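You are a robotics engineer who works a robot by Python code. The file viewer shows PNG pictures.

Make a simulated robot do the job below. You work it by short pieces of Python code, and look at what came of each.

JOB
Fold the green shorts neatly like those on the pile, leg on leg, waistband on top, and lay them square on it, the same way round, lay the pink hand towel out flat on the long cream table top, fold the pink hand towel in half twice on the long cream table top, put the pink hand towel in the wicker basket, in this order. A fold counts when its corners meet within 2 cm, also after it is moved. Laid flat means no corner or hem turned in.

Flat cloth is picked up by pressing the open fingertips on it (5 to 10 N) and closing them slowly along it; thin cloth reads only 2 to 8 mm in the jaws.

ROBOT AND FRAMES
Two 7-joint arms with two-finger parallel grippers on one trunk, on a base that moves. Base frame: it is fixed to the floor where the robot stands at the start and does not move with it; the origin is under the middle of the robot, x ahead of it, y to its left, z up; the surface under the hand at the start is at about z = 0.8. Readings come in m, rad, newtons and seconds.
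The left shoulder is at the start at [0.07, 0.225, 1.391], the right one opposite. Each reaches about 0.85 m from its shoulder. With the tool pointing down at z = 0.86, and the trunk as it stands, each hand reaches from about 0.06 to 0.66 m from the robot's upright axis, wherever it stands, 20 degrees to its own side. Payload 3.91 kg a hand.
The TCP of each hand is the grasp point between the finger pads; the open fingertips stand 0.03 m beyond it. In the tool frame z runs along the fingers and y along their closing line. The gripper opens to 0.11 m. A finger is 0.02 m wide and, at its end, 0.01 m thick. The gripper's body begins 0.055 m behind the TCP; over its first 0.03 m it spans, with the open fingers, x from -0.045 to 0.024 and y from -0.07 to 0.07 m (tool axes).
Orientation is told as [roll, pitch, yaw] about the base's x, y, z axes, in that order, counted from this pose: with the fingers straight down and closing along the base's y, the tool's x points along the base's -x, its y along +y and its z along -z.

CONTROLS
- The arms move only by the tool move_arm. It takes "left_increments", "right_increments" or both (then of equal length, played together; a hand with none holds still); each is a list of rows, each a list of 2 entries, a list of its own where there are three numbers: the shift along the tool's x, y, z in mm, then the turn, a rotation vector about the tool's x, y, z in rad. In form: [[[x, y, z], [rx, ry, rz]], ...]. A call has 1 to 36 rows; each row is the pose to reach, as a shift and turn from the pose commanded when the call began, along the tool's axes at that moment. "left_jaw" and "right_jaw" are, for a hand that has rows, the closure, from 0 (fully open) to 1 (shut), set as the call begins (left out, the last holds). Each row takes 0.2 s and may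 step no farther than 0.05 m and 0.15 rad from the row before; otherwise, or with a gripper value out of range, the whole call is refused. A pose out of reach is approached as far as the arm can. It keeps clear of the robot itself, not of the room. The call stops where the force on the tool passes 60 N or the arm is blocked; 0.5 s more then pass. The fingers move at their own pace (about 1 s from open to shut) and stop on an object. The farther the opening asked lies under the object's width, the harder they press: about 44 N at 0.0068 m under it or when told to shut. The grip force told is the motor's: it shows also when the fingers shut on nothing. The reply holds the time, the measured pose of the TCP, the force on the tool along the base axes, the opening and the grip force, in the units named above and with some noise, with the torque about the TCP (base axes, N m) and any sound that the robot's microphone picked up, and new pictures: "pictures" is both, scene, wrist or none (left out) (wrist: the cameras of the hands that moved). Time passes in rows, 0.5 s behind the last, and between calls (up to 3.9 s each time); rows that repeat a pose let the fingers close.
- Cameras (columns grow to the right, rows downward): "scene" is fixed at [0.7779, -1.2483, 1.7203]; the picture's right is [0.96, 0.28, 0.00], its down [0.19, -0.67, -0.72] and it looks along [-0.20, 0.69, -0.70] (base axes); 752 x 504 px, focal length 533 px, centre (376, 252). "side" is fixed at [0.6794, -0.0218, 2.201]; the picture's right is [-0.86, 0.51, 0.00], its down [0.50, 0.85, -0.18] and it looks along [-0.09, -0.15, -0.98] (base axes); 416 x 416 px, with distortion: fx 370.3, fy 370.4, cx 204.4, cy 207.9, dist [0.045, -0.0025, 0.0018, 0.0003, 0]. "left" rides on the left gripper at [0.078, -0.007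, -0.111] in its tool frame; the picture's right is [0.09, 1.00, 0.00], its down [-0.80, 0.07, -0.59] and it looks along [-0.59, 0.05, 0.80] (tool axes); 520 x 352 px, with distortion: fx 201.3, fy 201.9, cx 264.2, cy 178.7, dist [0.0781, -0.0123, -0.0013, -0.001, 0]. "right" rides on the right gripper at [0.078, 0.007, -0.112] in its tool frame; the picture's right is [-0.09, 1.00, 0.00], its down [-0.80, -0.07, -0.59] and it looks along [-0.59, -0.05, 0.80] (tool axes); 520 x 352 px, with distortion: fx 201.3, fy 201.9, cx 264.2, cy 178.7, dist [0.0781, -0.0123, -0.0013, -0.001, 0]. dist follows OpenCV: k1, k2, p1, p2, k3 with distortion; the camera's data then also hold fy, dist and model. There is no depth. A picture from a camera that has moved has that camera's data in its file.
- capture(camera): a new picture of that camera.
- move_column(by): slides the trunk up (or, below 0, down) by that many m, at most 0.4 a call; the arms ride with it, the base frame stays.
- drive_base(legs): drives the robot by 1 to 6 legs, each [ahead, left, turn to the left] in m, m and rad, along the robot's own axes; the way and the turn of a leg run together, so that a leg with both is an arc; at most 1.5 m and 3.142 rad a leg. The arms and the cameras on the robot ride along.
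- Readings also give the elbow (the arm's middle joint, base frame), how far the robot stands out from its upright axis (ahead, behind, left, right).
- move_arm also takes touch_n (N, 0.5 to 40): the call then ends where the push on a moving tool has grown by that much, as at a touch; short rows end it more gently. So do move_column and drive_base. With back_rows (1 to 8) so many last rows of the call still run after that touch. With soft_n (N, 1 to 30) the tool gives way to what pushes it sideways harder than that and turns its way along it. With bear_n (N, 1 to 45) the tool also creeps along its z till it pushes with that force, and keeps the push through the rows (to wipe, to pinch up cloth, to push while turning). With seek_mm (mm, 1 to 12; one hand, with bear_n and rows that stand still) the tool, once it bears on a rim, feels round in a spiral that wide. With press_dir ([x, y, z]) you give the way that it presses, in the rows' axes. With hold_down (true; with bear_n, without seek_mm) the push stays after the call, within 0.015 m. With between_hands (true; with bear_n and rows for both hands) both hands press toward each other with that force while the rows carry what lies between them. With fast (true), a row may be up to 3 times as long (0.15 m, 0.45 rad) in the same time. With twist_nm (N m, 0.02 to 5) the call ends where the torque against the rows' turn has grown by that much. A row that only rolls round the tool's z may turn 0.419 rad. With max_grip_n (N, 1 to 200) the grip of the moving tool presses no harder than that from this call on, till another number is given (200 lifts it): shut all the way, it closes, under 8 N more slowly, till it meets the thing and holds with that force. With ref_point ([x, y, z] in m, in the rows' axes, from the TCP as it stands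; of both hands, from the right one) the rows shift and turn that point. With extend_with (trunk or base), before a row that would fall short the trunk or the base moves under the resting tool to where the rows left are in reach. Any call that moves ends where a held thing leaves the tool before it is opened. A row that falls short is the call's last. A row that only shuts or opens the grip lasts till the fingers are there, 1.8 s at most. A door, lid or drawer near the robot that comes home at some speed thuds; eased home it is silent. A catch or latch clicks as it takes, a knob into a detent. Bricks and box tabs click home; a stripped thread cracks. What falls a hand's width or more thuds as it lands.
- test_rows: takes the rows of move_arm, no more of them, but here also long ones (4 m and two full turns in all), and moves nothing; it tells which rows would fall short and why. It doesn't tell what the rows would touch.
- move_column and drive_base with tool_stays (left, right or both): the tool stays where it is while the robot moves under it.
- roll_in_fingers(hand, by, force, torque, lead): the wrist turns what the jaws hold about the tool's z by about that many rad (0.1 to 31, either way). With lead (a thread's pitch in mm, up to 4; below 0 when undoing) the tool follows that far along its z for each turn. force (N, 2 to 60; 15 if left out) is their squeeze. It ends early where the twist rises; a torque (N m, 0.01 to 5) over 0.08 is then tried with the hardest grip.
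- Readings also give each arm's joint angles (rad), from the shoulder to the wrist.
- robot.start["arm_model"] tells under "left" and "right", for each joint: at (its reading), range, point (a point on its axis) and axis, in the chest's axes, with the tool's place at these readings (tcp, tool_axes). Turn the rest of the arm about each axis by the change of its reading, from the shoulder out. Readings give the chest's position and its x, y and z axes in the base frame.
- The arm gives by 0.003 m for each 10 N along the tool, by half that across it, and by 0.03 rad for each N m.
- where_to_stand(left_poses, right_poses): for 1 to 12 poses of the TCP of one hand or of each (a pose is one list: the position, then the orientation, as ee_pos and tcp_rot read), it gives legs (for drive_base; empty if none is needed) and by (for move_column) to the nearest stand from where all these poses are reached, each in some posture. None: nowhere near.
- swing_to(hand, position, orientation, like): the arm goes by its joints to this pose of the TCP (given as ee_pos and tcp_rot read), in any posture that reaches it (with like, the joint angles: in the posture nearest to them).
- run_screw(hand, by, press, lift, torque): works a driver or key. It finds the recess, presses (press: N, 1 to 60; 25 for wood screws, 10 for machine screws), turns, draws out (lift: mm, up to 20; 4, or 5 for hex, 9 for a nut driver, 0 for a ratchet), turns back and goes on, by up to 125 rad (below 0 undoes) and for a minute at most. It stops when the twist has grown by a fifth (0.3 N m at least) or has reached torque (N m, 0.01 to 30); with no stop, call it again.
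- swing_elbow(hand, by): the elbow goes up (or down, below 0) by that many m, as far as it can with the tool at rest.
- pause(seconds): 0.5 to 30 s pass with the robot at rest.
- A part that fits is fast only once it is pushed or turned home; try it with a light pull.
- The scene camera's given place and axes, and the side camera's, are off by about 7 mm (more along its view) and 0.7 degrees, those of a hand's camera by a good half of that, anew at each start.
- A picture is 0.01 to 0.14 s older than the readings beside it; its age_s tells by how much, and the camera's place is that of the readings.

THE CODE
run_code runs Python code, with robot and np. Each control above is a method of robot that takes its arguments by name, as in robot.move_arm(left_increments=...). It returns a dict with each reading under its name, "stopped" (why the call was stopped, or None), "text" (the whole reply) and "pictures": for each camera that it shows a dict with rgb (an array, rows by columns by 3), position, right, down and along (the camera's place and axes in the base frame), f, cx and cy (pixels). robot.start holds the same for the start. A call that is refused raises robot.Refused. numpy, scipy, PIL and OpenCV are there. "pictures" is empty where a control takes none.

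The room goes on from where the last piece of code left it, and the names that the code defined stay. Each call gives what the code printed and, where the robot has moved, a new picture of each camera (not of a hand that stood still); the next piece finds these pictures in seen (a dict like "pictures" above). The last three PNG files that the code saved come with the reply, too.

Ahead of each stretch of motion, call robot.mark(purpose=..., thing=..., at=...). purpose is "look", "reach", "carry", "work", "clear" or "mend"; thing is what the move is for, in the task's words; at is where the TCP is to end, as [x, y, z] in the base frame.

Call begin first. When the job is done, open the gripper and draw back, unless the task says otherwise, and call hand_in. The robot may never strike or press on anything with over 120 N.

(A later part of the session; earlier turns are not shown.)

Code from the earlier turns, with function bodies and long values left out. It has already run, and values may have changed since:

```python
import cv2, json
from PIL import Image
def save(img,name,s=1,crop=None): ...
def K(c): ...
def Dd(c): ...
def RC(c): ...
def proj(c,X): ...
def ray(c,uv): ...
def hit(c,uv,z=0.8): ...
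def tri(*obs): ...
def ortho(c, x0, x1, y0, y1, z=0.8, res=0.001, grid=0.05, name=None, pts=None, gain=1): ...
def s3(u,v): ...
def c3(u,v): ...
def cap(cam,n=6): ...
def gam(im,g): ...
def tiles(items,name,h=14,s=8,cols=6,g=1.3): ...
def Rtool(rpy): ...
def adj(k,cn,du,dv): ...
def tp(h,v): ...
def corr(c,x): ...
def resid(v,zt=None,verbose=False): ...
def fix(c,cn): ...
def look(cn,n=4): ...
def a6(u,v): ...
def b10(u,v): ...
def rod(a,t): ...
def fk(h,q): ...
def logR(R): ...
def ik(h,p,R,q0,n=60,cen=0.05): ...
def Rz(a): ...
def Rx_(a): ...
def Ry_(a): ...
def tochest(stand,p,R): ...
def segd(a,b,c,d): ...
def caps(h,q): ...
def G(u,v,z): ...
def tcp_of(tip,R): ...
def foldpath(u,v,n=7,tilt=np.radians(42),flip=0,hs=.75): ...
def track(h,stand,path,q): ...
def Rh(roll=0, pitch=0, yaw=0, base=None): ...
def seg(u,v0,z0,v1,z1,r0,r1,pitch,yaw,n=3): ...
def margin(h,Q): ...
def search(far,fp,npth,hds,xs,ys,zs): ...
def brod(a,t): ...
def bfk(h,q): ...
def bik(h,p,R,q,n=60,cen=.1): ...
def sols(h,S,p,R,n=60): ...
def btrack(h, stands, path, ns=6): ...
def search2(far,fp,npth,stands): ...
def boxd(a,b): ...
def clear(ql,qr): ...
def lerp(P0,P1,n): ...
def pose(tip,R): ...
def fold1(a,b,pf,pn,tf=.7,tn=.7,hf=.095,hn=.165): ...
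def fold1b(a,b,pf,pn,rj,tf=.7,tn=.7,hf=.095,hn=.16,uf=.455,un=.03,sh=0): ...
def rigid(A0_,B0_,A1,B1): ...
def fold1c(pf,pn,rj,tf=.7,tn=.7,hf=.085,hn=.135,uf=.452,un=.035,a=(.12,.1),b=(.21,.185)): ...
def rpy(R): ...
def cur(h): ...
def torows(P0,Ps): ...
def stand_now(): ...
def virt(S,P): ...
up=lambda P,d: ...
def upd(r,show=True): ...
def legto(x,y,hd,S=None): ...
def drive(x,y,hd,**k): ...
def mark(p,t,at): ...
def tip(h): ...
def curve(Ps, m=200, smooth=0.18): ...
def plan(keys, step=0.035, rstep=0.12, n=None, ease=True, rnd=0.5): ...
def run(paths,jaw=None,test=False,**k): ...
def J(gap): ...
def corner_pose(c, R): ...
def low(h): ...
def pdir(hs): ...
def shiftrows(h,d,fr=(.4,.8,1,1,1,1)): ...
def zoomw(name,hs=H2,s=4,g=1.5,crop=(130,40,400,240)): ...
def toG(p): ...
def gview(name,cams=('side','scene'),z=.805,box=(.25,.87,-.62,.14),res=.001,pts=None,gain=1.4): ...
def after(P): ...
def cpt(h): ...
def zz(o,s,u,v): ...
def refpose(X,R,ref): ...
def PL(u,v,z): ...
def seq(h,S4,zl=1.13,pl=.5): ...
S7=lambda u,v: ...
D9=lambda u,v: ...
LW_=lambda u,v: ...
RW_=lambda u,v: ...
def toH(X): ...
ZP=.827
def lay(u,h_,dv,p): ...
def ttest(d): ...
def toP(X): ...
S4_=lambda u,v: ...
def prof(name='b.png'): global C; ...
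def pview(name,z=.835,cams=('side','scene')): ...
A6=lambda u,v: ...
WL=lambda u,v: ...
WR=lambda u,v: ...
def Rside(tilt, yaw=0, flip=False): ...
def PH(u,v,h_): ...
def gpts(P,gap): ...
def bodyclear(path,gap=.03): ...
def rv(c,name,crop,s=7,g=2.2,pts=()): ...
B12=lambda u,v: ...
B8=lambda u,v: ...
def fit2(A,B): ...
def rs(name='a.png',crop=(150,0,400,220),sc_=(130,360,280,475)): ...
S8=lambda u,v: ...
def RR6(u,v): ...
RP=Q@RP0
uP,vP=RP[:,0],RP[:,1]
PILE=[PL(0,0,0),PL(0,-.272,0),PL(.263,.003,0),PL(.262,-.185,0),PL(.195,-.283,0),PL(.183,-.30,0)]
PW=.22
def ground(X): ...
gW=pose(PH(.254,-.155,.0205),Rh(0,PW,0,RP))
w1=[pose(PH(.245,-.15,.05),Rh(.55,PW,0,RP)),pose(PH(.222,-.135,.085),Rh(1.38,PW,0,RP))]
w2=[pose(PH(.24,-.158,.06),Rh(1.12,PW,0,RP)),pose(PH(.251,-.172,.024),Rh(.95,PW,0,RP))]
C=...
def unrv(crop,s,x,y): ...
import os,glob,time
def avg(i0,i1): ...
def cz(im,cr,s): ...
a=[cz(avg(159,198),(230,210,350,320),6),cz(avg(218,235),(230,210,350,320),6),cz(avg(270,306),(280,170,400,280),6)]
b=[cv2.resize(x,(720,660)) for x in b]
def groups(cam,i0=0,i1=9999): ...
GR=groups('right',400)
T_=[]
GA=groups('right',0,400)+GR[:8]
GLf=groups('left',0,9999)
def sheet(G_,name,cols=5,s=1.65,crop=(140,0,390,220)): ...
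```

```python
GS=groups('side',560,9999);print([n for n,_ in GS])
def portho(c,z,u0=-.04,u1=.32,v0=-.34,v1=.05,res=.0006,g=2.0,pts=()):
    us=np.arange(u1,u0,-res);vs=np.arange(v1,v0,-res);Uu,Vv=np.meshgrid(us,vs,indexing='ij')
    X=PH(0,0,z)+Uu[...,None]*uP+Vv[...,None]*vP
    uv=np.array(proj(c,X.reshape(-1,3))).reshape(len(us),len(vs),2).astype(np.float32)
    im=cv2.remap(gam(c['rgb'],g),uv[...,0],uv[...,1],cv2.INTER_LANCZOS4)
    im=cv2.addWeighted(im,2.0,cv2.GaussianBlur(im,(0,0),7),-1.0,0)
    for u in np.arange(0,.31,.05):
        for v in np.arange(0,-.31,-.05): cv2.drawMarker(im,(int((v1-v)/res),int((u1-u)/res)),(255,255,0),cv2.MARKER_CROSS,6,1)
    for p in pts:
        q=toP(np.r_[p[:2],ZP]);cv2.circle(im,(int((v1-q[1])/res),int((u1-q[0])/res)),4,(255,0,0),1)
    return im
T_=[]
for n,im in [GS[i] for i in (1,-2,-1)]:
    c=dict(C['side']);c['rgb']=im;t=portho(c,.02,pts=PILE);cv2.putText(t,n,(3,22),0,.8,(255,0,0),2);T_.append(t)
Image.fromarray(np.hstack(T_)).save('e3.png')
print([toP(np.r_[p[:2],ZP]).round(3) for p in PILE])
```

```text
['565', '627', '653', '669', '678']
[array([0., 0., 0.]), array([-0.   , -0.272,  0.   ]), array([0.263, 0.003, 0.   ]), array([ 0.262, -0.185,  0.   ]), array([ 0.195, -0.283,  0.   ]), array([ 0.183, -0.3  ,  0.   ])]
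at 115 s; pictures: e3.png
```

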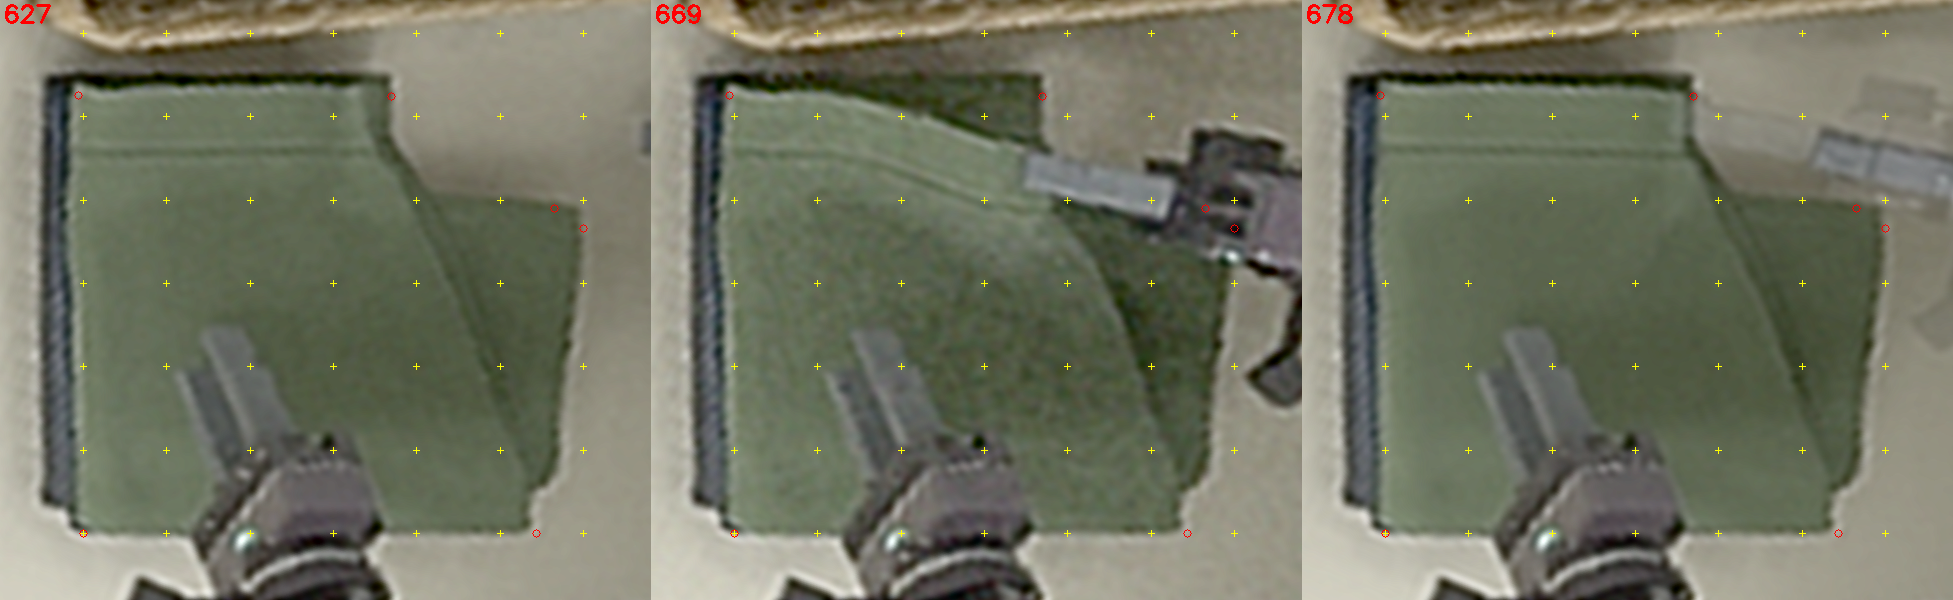

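```python
def desc(P):
    p,R=P;t=p+.03*R[:,2];return 'tip',toP(t).round(4),'axis(uvh)',(RP.T@R[:,2]).round(2),'y',(RP.T@R[:,1]).round(2)
print(PW,desc(gW));
for w in (w1,w2):
    try: print(desc(w))
    except Exception as e: print([desc(x) for x in w])
print(desc(cur('right')))
Rg=Rh(0.25,PW,0,RP)
gW2=pose(PH(0.250,-0.163,0.0185),Rg)
pre=pose(PH(0.247,-0.170,0.05),Rg)
mid=pose(PH(0.232,-0.215,0.068),Rh(0.62,PW,0,RP))
path=plan({'right':[mid,pre,gW2]},step=.025)['right']
print(len(path),ttest({'right':path}),bodyclear(path,0.045))
```

```text
0.22 ('tip', array([ 0.254 , -0.155 ,  0.0205]), 'axis(uvh)', array([ 0.22, -0.  , -0.98]), 'y', array([0., 1., 0.]))
[('tip', array([ 0.245, -0.15 ,  0.05 ]), 'axis(uvh)', array([ 0.22,  0.51, -0.83]), 'y', array([0.  , 0.85, 0.52])), ('tip', array([ 0.222, -0.135,  0.085]), 'axis(uvh)', array([ 0.22,  0.96, -0.19]), 'y', array([0.  , 0.19, 0.98]))]
[('tip', array([ 0.24 , -0.158,  0.06 ]), 'axis(uvh)', array([ 0.22,  0.88, -0.43]), 'y', array([-0.  ,  0.44,  0.9 ])), ('tip', array([ 0.251, -0.172,  0.024]), 'axis(uvh)', array([ 0.22,  0.79, -0.57]), 'y', array([-0.  ,  0.58,  0.81]))]
('tip', array([ 0.2323, -0.2316,  0.0646]), 'axis(uvh)', array([ 0.21,  0.8 , -0.56]), 'y', array([-0.  ,  0.58,  0.82]))
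10 every row is in reach 0.076
at 115 s; pictures: scene, side
```

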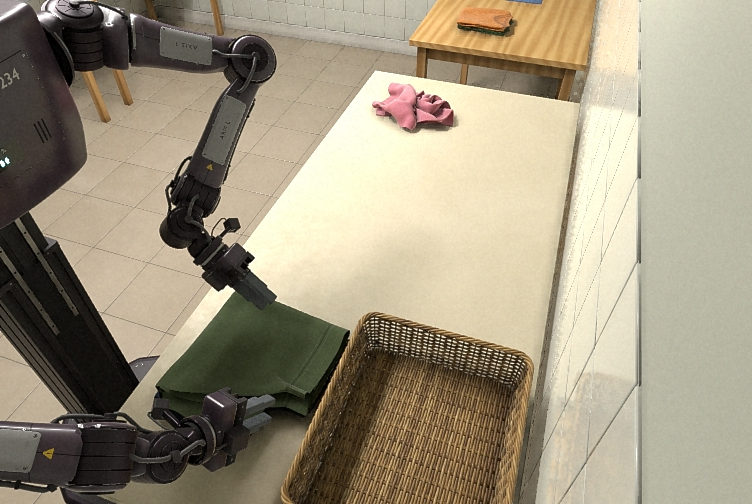

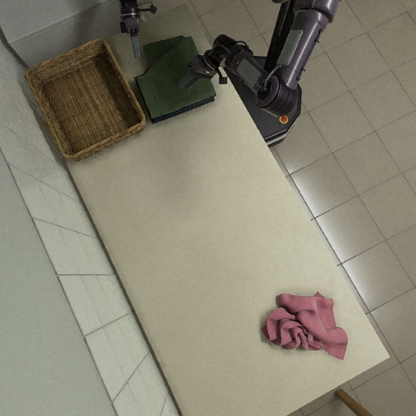

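```python
Rg=Rh(0.2,PW,0,RP)
gW2=pose(PH(0.253,-0.164,0.0192),Rg)
pre=pose(PH(0.247,-0.169,0.048),Rg)
mid=pose(PH(0.235,-0.205,0.068),Rh(0.55,PW,0,RP))
path=plan({'right':[mid,pre,gW2]},step=.022,rstep=.11,rnd=.35)['right']
mark('mend','green shorts',gW2[0])
r=run({'right':path},jaw={'right':J(0.044)})
save(gam(look('right',3)['rgb'],2.0),'f1.png',3,(150,0,400,220))
```

```text
t 117.7 stopped: None base [-0.0714, -0.7233, -0.112] chest z 1.3366
  left [0.3736, -0.6614, 0.9257] [0.85, -0.005, -1.689] F [-1.6, -0.9, 1.0] gap 0.0304 0.1 q [1.185, 0.733, -2.211, 2.059, 0.389, -1.241, 0.089]
  right [0.5079, -0.8072, 0.8748] [0.202, -0.216, -0.195] F [1.1, -0.9, 2.1] gap 0.044 0.0 q [1.124, 0.248, -1.531, 1.044, -0.963, -0.337, 2.265]
  >> ["right joints allow a turn about the tool's z of: [2.269, -5.934]"]
at 118 s; pictures: scene, right, side, f1.png
```

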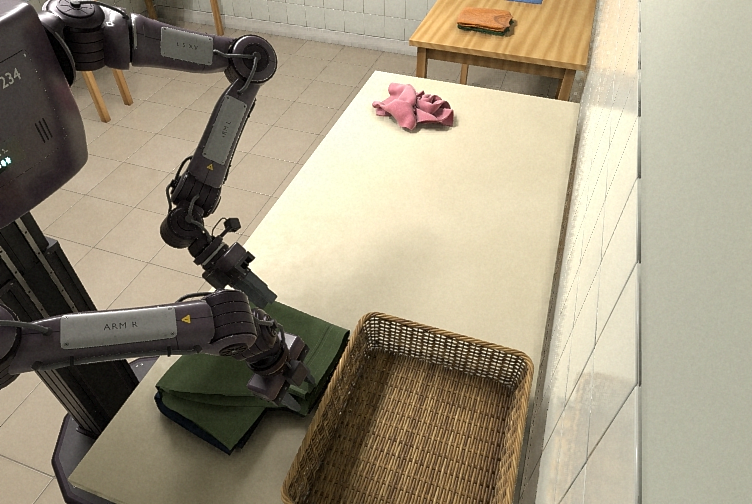

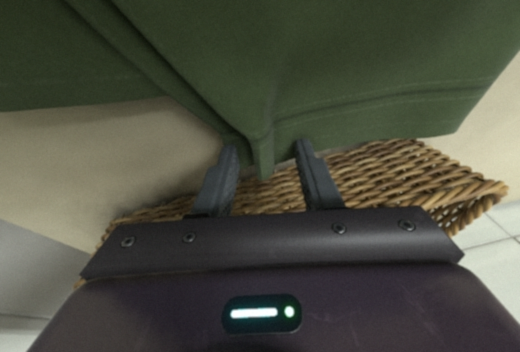

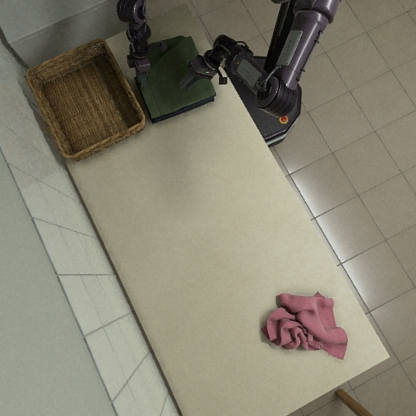

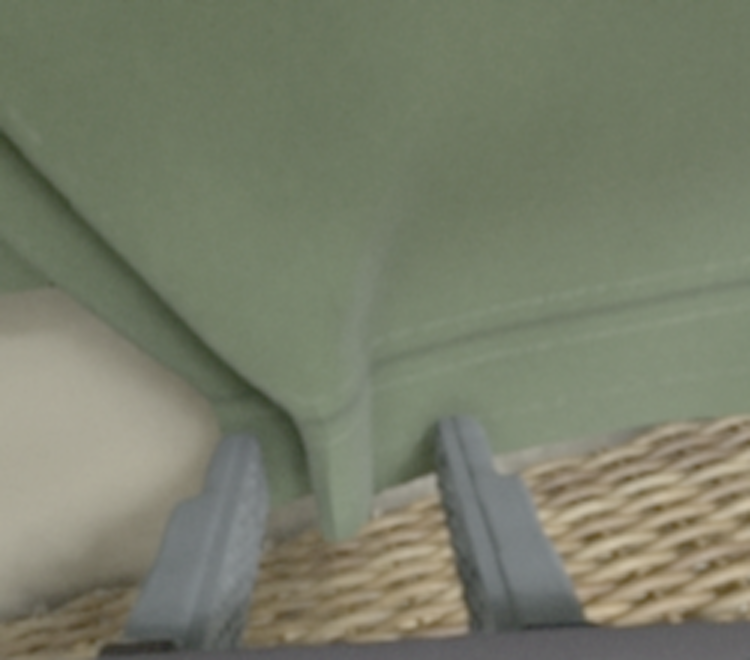

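```python
Cr2=look('right',12)
im=cv2.resize(gam(Cr2['rgb'],2.0)[95:195,220:320],None,fx=10,fy=10,interpolation=cv2.INTER_LANCZOS4)
im=cv2.addWeighted(im,2.5,cv2.GaussianBlur(im,(0,0),20),-1.5,0)
Image.fromarray(im).save('f2.png')
for nm,uv in dict(tipL=(260.5,179.5),tipR=(270,176),band=(256,138)).items():
    print(nm,[toP(hit(Cr2,uv,ZP+h_)).round(4) for h_ in(.02,.03,.035)])
```

```text
tipL [array([ 0.2825, -0.1708,  0.02  ]), array([ 0.2709, -0.1718,  0.03  ]), array([ 0.2652, -0.1722,  0.035 ])]
tipR [array([ 0.2807, -0.1622,  0.02  ]), array([ 0.2693, -0.1639,  0.03  ]), array([ 0.2636, -0.1647,  0.035 ])]
band [array([ 0.238 , -0.1696,  0.02  ]), array([ 0.2304, -0.1706,  0.03  ]), array([ 0.2265, -0.1711,  0.035 ])]
at 118 s; pictures: f2.png
```

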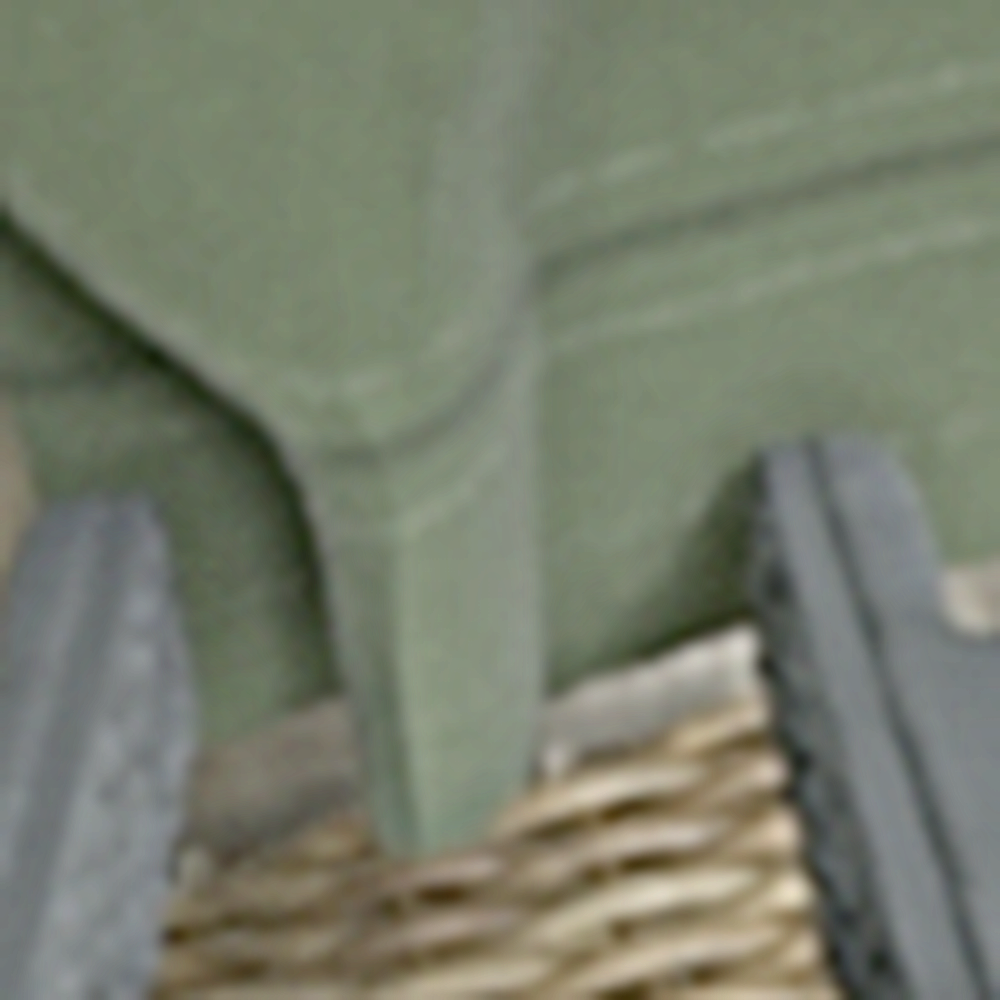

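```python
P_=lambda u,v,h_,ro:pose(PH(u,v,h_),Rh(ro,PW,0,RP))
rows=[P_(.253,-.1645,.0192,.2),P_(.253,-.1655,.0192,.2),P_(.253,-.167,.0192,.2),P_(.253,-.167,.0192,.2),P_(.253,-.167,.0192,.2),
      P_(.254,-.170,.022,.25),P_(.2555,-.176,.0235,.33),P_(.257,-.182,.022,.42),P_(.258,-.186,.0195,.5)]
mark('mend','green shorts',rows[-1][0])
r=run({'right':rows},jaw={'right':1})
rs('f3.png');C['side']=look('side',4)
Image.fromarray(np.hstack([portho(C['side'],.02,pts=PILE),portho(C['scene'],.02,pts=PILE)])).save('f4.png')
```

```text
t 119.9 stopped: None base [-0.0714, -0.7233, -0.112] chest z 1.3366
  left [0.3735, -0.662, 0.9258] [0.85, -0.005, -1.689] F [-1.2, -0.3, 1.0] gap 0.0304 0.1 q [1.183, 0.735, -2.21, 2.059, 0.389, -1.241, 0.089]
  right [0.5066, -0.8386, 0.8726] [0.513, -0.192, -0.26] F [1.0, 2.9, 0.0] gap 0.0029 43.6 q [1.011, 0.468, -1.429, 1.152, -0.766, -0.096, 2.131]
  >> ["right joints allow a turn about the tool's z of: [2.094, -5.934]"]
at 120 s; pictures: scene, right, side, f3.png, f4.png
```

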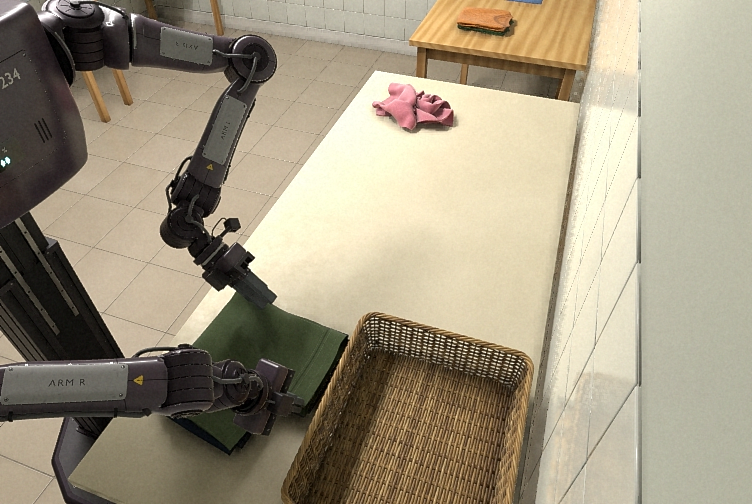

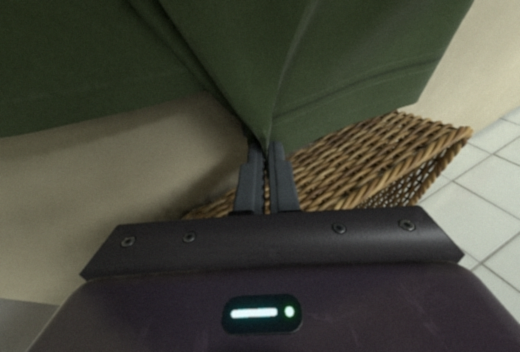

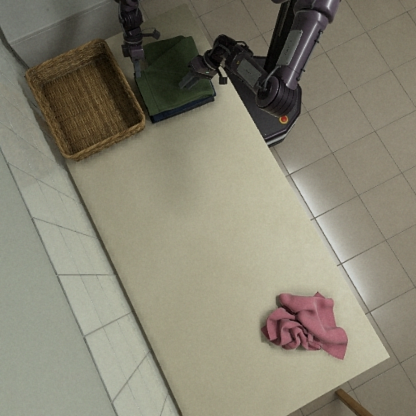

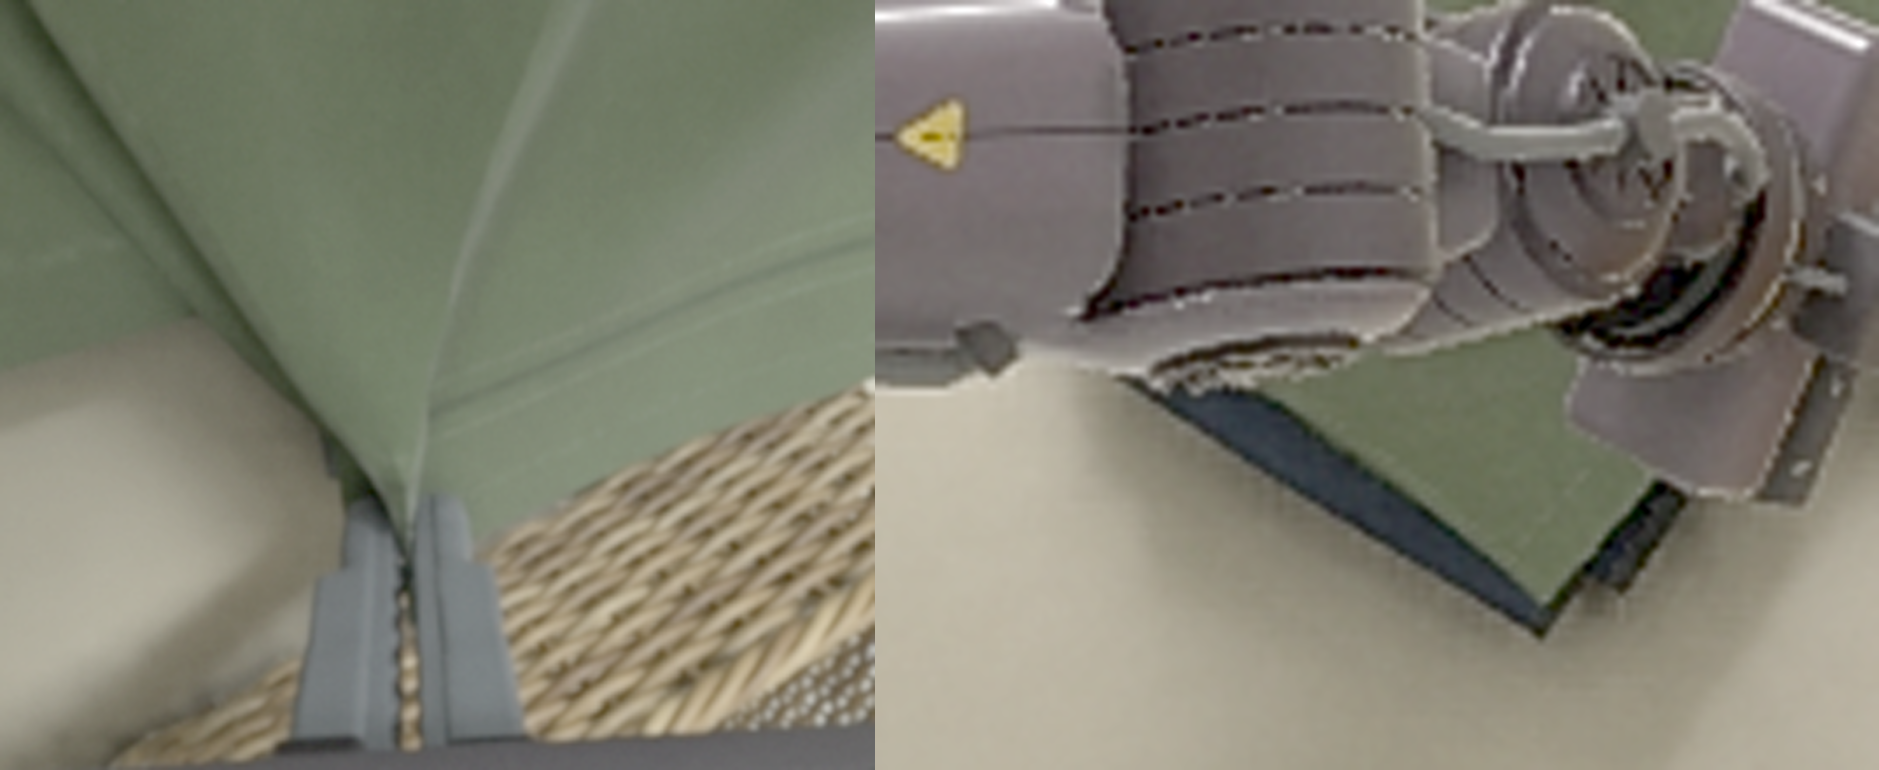

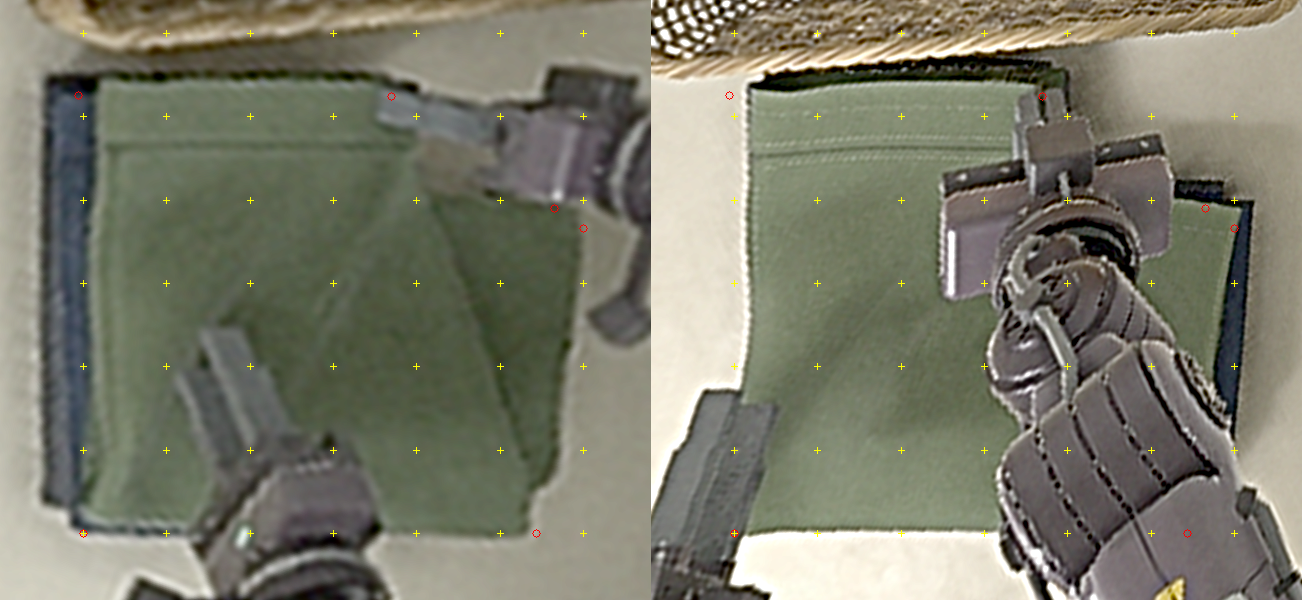

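```python
p,R=cur('right');y=R[:,1];z=R[:,2]
rows=[(p+y*.001,R),(p+y*.003,R),(p+y*.004,R),(p+y*.004-z*.004,R),(p+y*.003-z*.018,R),(p+y*.002-z*.04,R),(p-z*.058,R),(p-z*.066,R)]
mark('clear','green shorts',rows[-1][0])
r=run({'right':rows},jaw={'right':J(.034)})
C['right']=look('right',10);C['scene']=look('scene',10);C['side']=look('side',6)
im=cv2.resize(gam(C['right']['rgb'],2.0)[50:160,215:325],None,fx=8,fy=8,interpolation=cv2.INTER_LANCZOS4)
im=cv2.addWeighted(im,2.2,cv2.GaussianBlur(im,(0,0),16),-1.2,0)
im2=cv2.resize(gam(C['scene']['rgb'],2.0)[350:438,260:348],None,fx=10,fy=10,interpolation=cv2.INTER_LANCZOS4)
Image.fromarray(np.hstack([im,im2])).save('f5.png')
Image.fromarray(np.hstack([portho(C['side'],.02,pts=PILE),portho(C['scene'],.02,pts=PILE)])).save('f6.png')
```

```text
t 122.8 stopped: None base [-0.0714, -0.7233, -0.112] chest z 1.336
  left [0.3735, -0.6621, 0.9258] [0.85, -0.005, -1.689] F [-1.4, -0.4, 0.9] gap 0.0304 0.1 q [1.183, 0.737, -2.208, 2.059, 0.386, -1.241, 0.089]
  right [0.487, -0.8671, 0.9292] [0.513, -0.195, -0.26] F [1.7, 1.3, -1.7] gap 0.0339 0.1 q [1.063, 0.646, -1.388, 1.405, -0.86, -0.12, 2.225]
  >> ["right joints allow a turn about the tool's z of: [1.745, -5.934]"]
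at 123 s; pictures: scene, right, side, f5.png, f6.png
```

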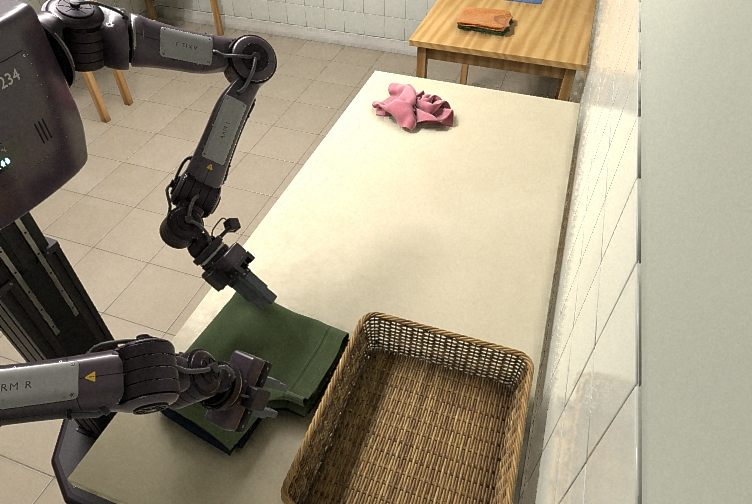

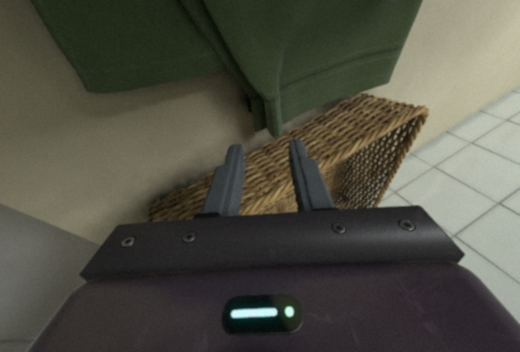

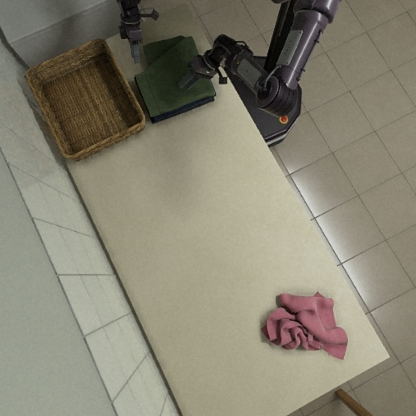

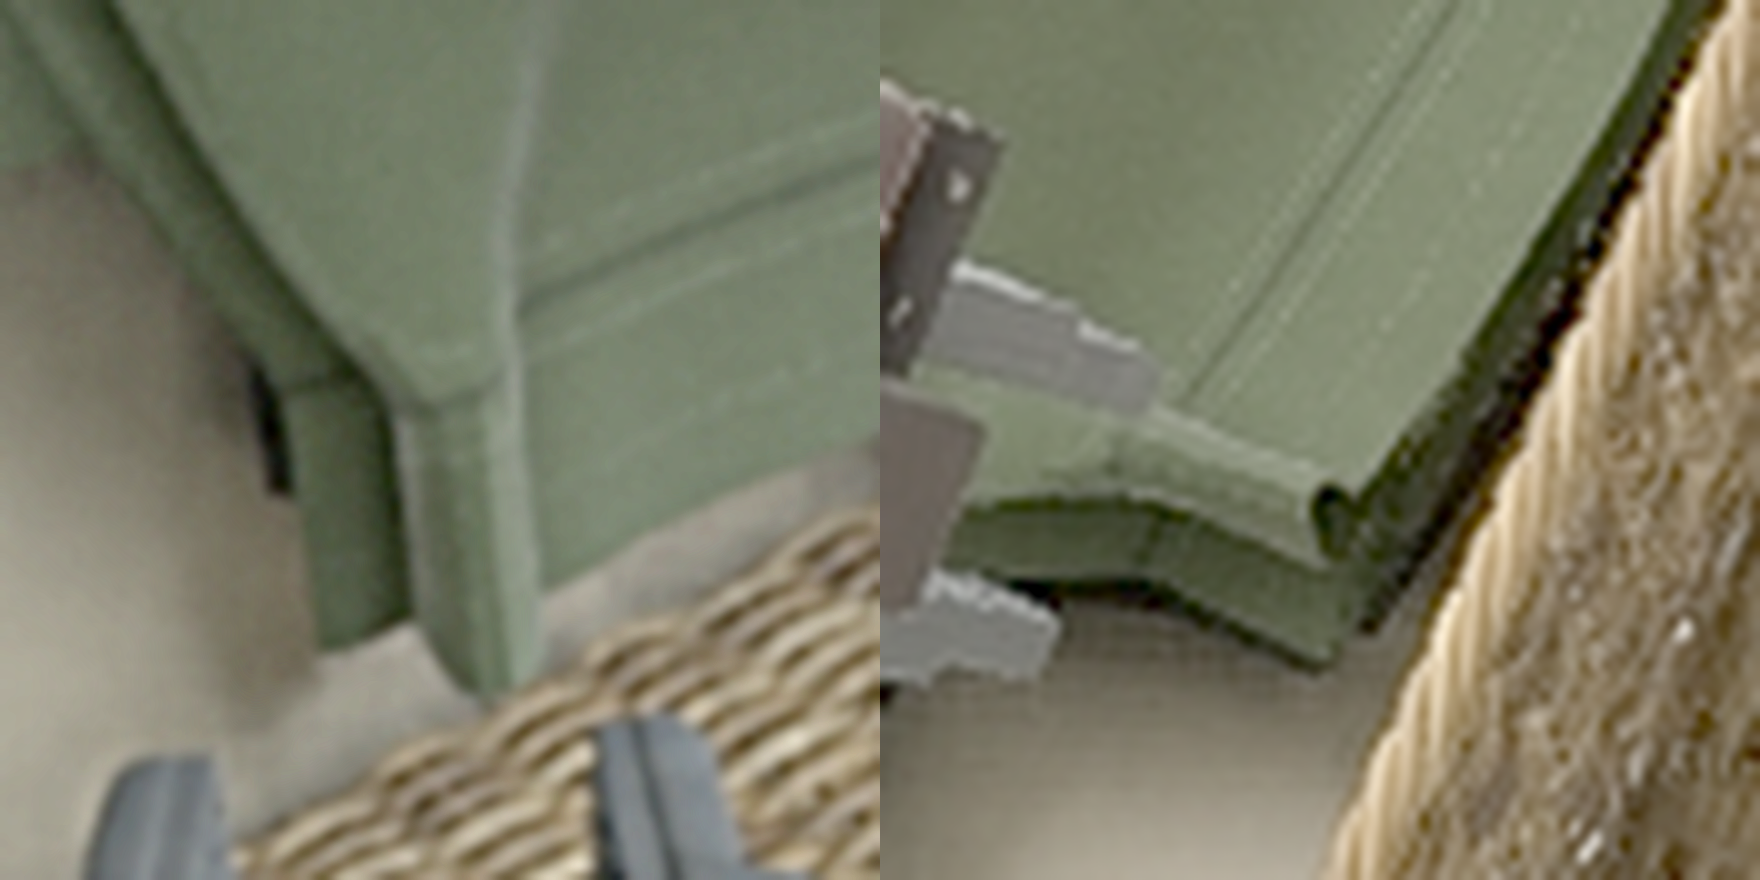

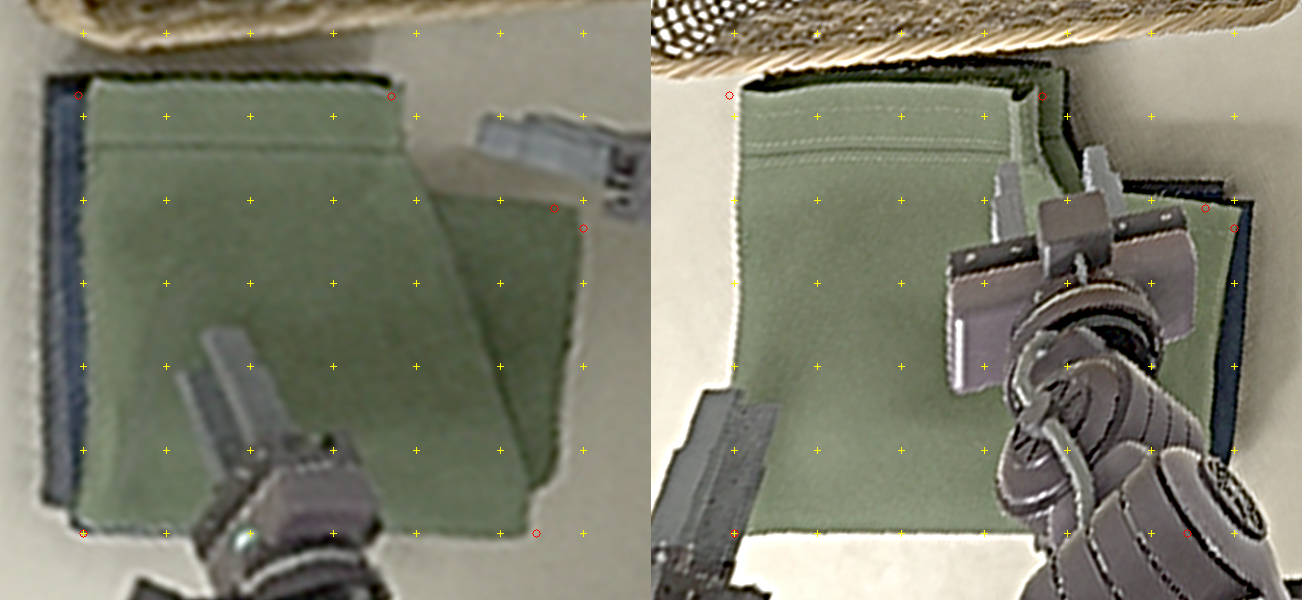

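```python
ur=lambda x,y:np.array([215+(x+.5)/8-.5,50+(y+.5)/8-.5]);us=lambda x,y:np.array([260+(x-880+.5)/10-.5,350+(y+.5)/10-.5])
for k,(a,b) in dict(apex=((505,700),(1325,487)),seam=((480,695),(1312,505)),foot=((413,620),(1335,567)),R=((318,655),(1325,660))).items():
    o=tri((C['right'],ur(*a)),(C['scene'],us(*b)));print(k,toP(o[0]).round(4),o[1])
a=cv2.resize(gam(C['right']['rgb'],2.2)[50:120,60:150],None,fx=9,fy=9,interpolation=cv2.INTER_LANCZOS4)
b=cv2.resize(gam(C['scene']['rgb'],2.2)[400:470,190:280],None,fx=9,fy=9,interpolation=cv2.INTER_LANCZOS4)
Image.fromarray(np.hstack([a,b])).save('f7.png')
```

```text
apex [ 0.2684 -0.1797  0.0385] [array([ 3.3, -0.6]), array([-0.6,  1.9])]
seam [ 0.2674 -0.1827  0.0369] [array([ 3.1, -0.6]), array([-0.6,  1.8])]
foot [ 0.2691 -0.1811  0.0154] [array([ 2.2, -0.4]), array([-0.5,  1.3])]
R [ 0.2738 -0.1937  0.0082] [array([ 1.4, -0.2]), array([-0.4,  0.8])]
at 123 s; pictures: f7.png
```

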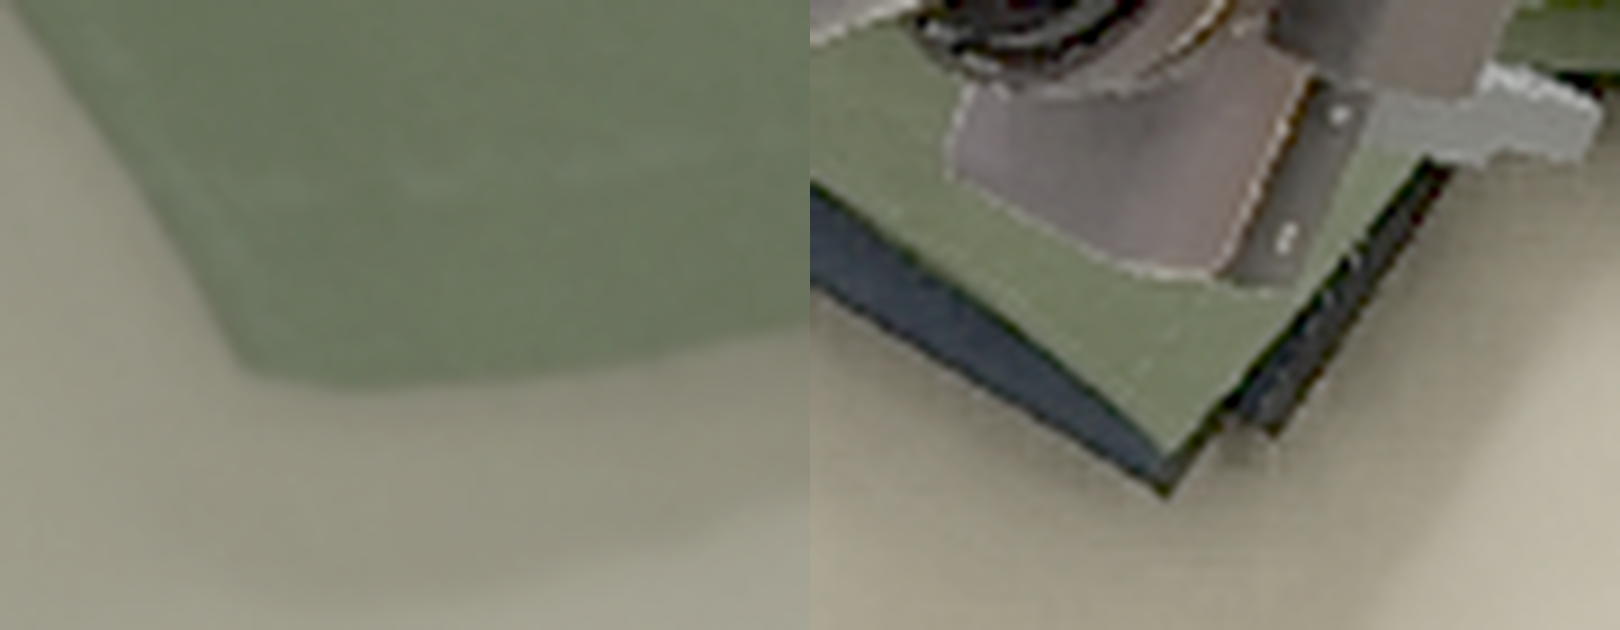

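```python
C['scene']=look('scene',16);C['side']=look('side',16)
def up_(im,cr,s,g=1.3,sh=.8):
    t=cv2.resize(gam(im,g)[cr[1]:cr[3],cr[0]:cr[2]],None,fx=s,fy=s,interpolation=cv2.INTER_LANCZOS4)
    return cv2.addWeighted(t,1+sh,cv2.GaussianBlur(t,(0,0),s*1.2),-sh,0)
Image.fromarray(up_(C['scene']['rgb'],(360,70,470,145),13,1.0,.3)).save('g1.png')
Image.fromarray(up_(C['side']['rgb'],(250,275,365,375),11,1.5,1.0)).save('g2.png')
o=ortho(C['side'],.25,.70,.12,.57,z=.81,res=.0005,gain=1.4);o2=ortho(C['scene'],.25,.70,.12,.57,z=.81,res=.0005,gain=1.0)
Image.fromarray(np.hstack([o,o2])).save('g3.png')
```

```text
at 123 s; pictures: g1.png, g2.png, g3.png
```

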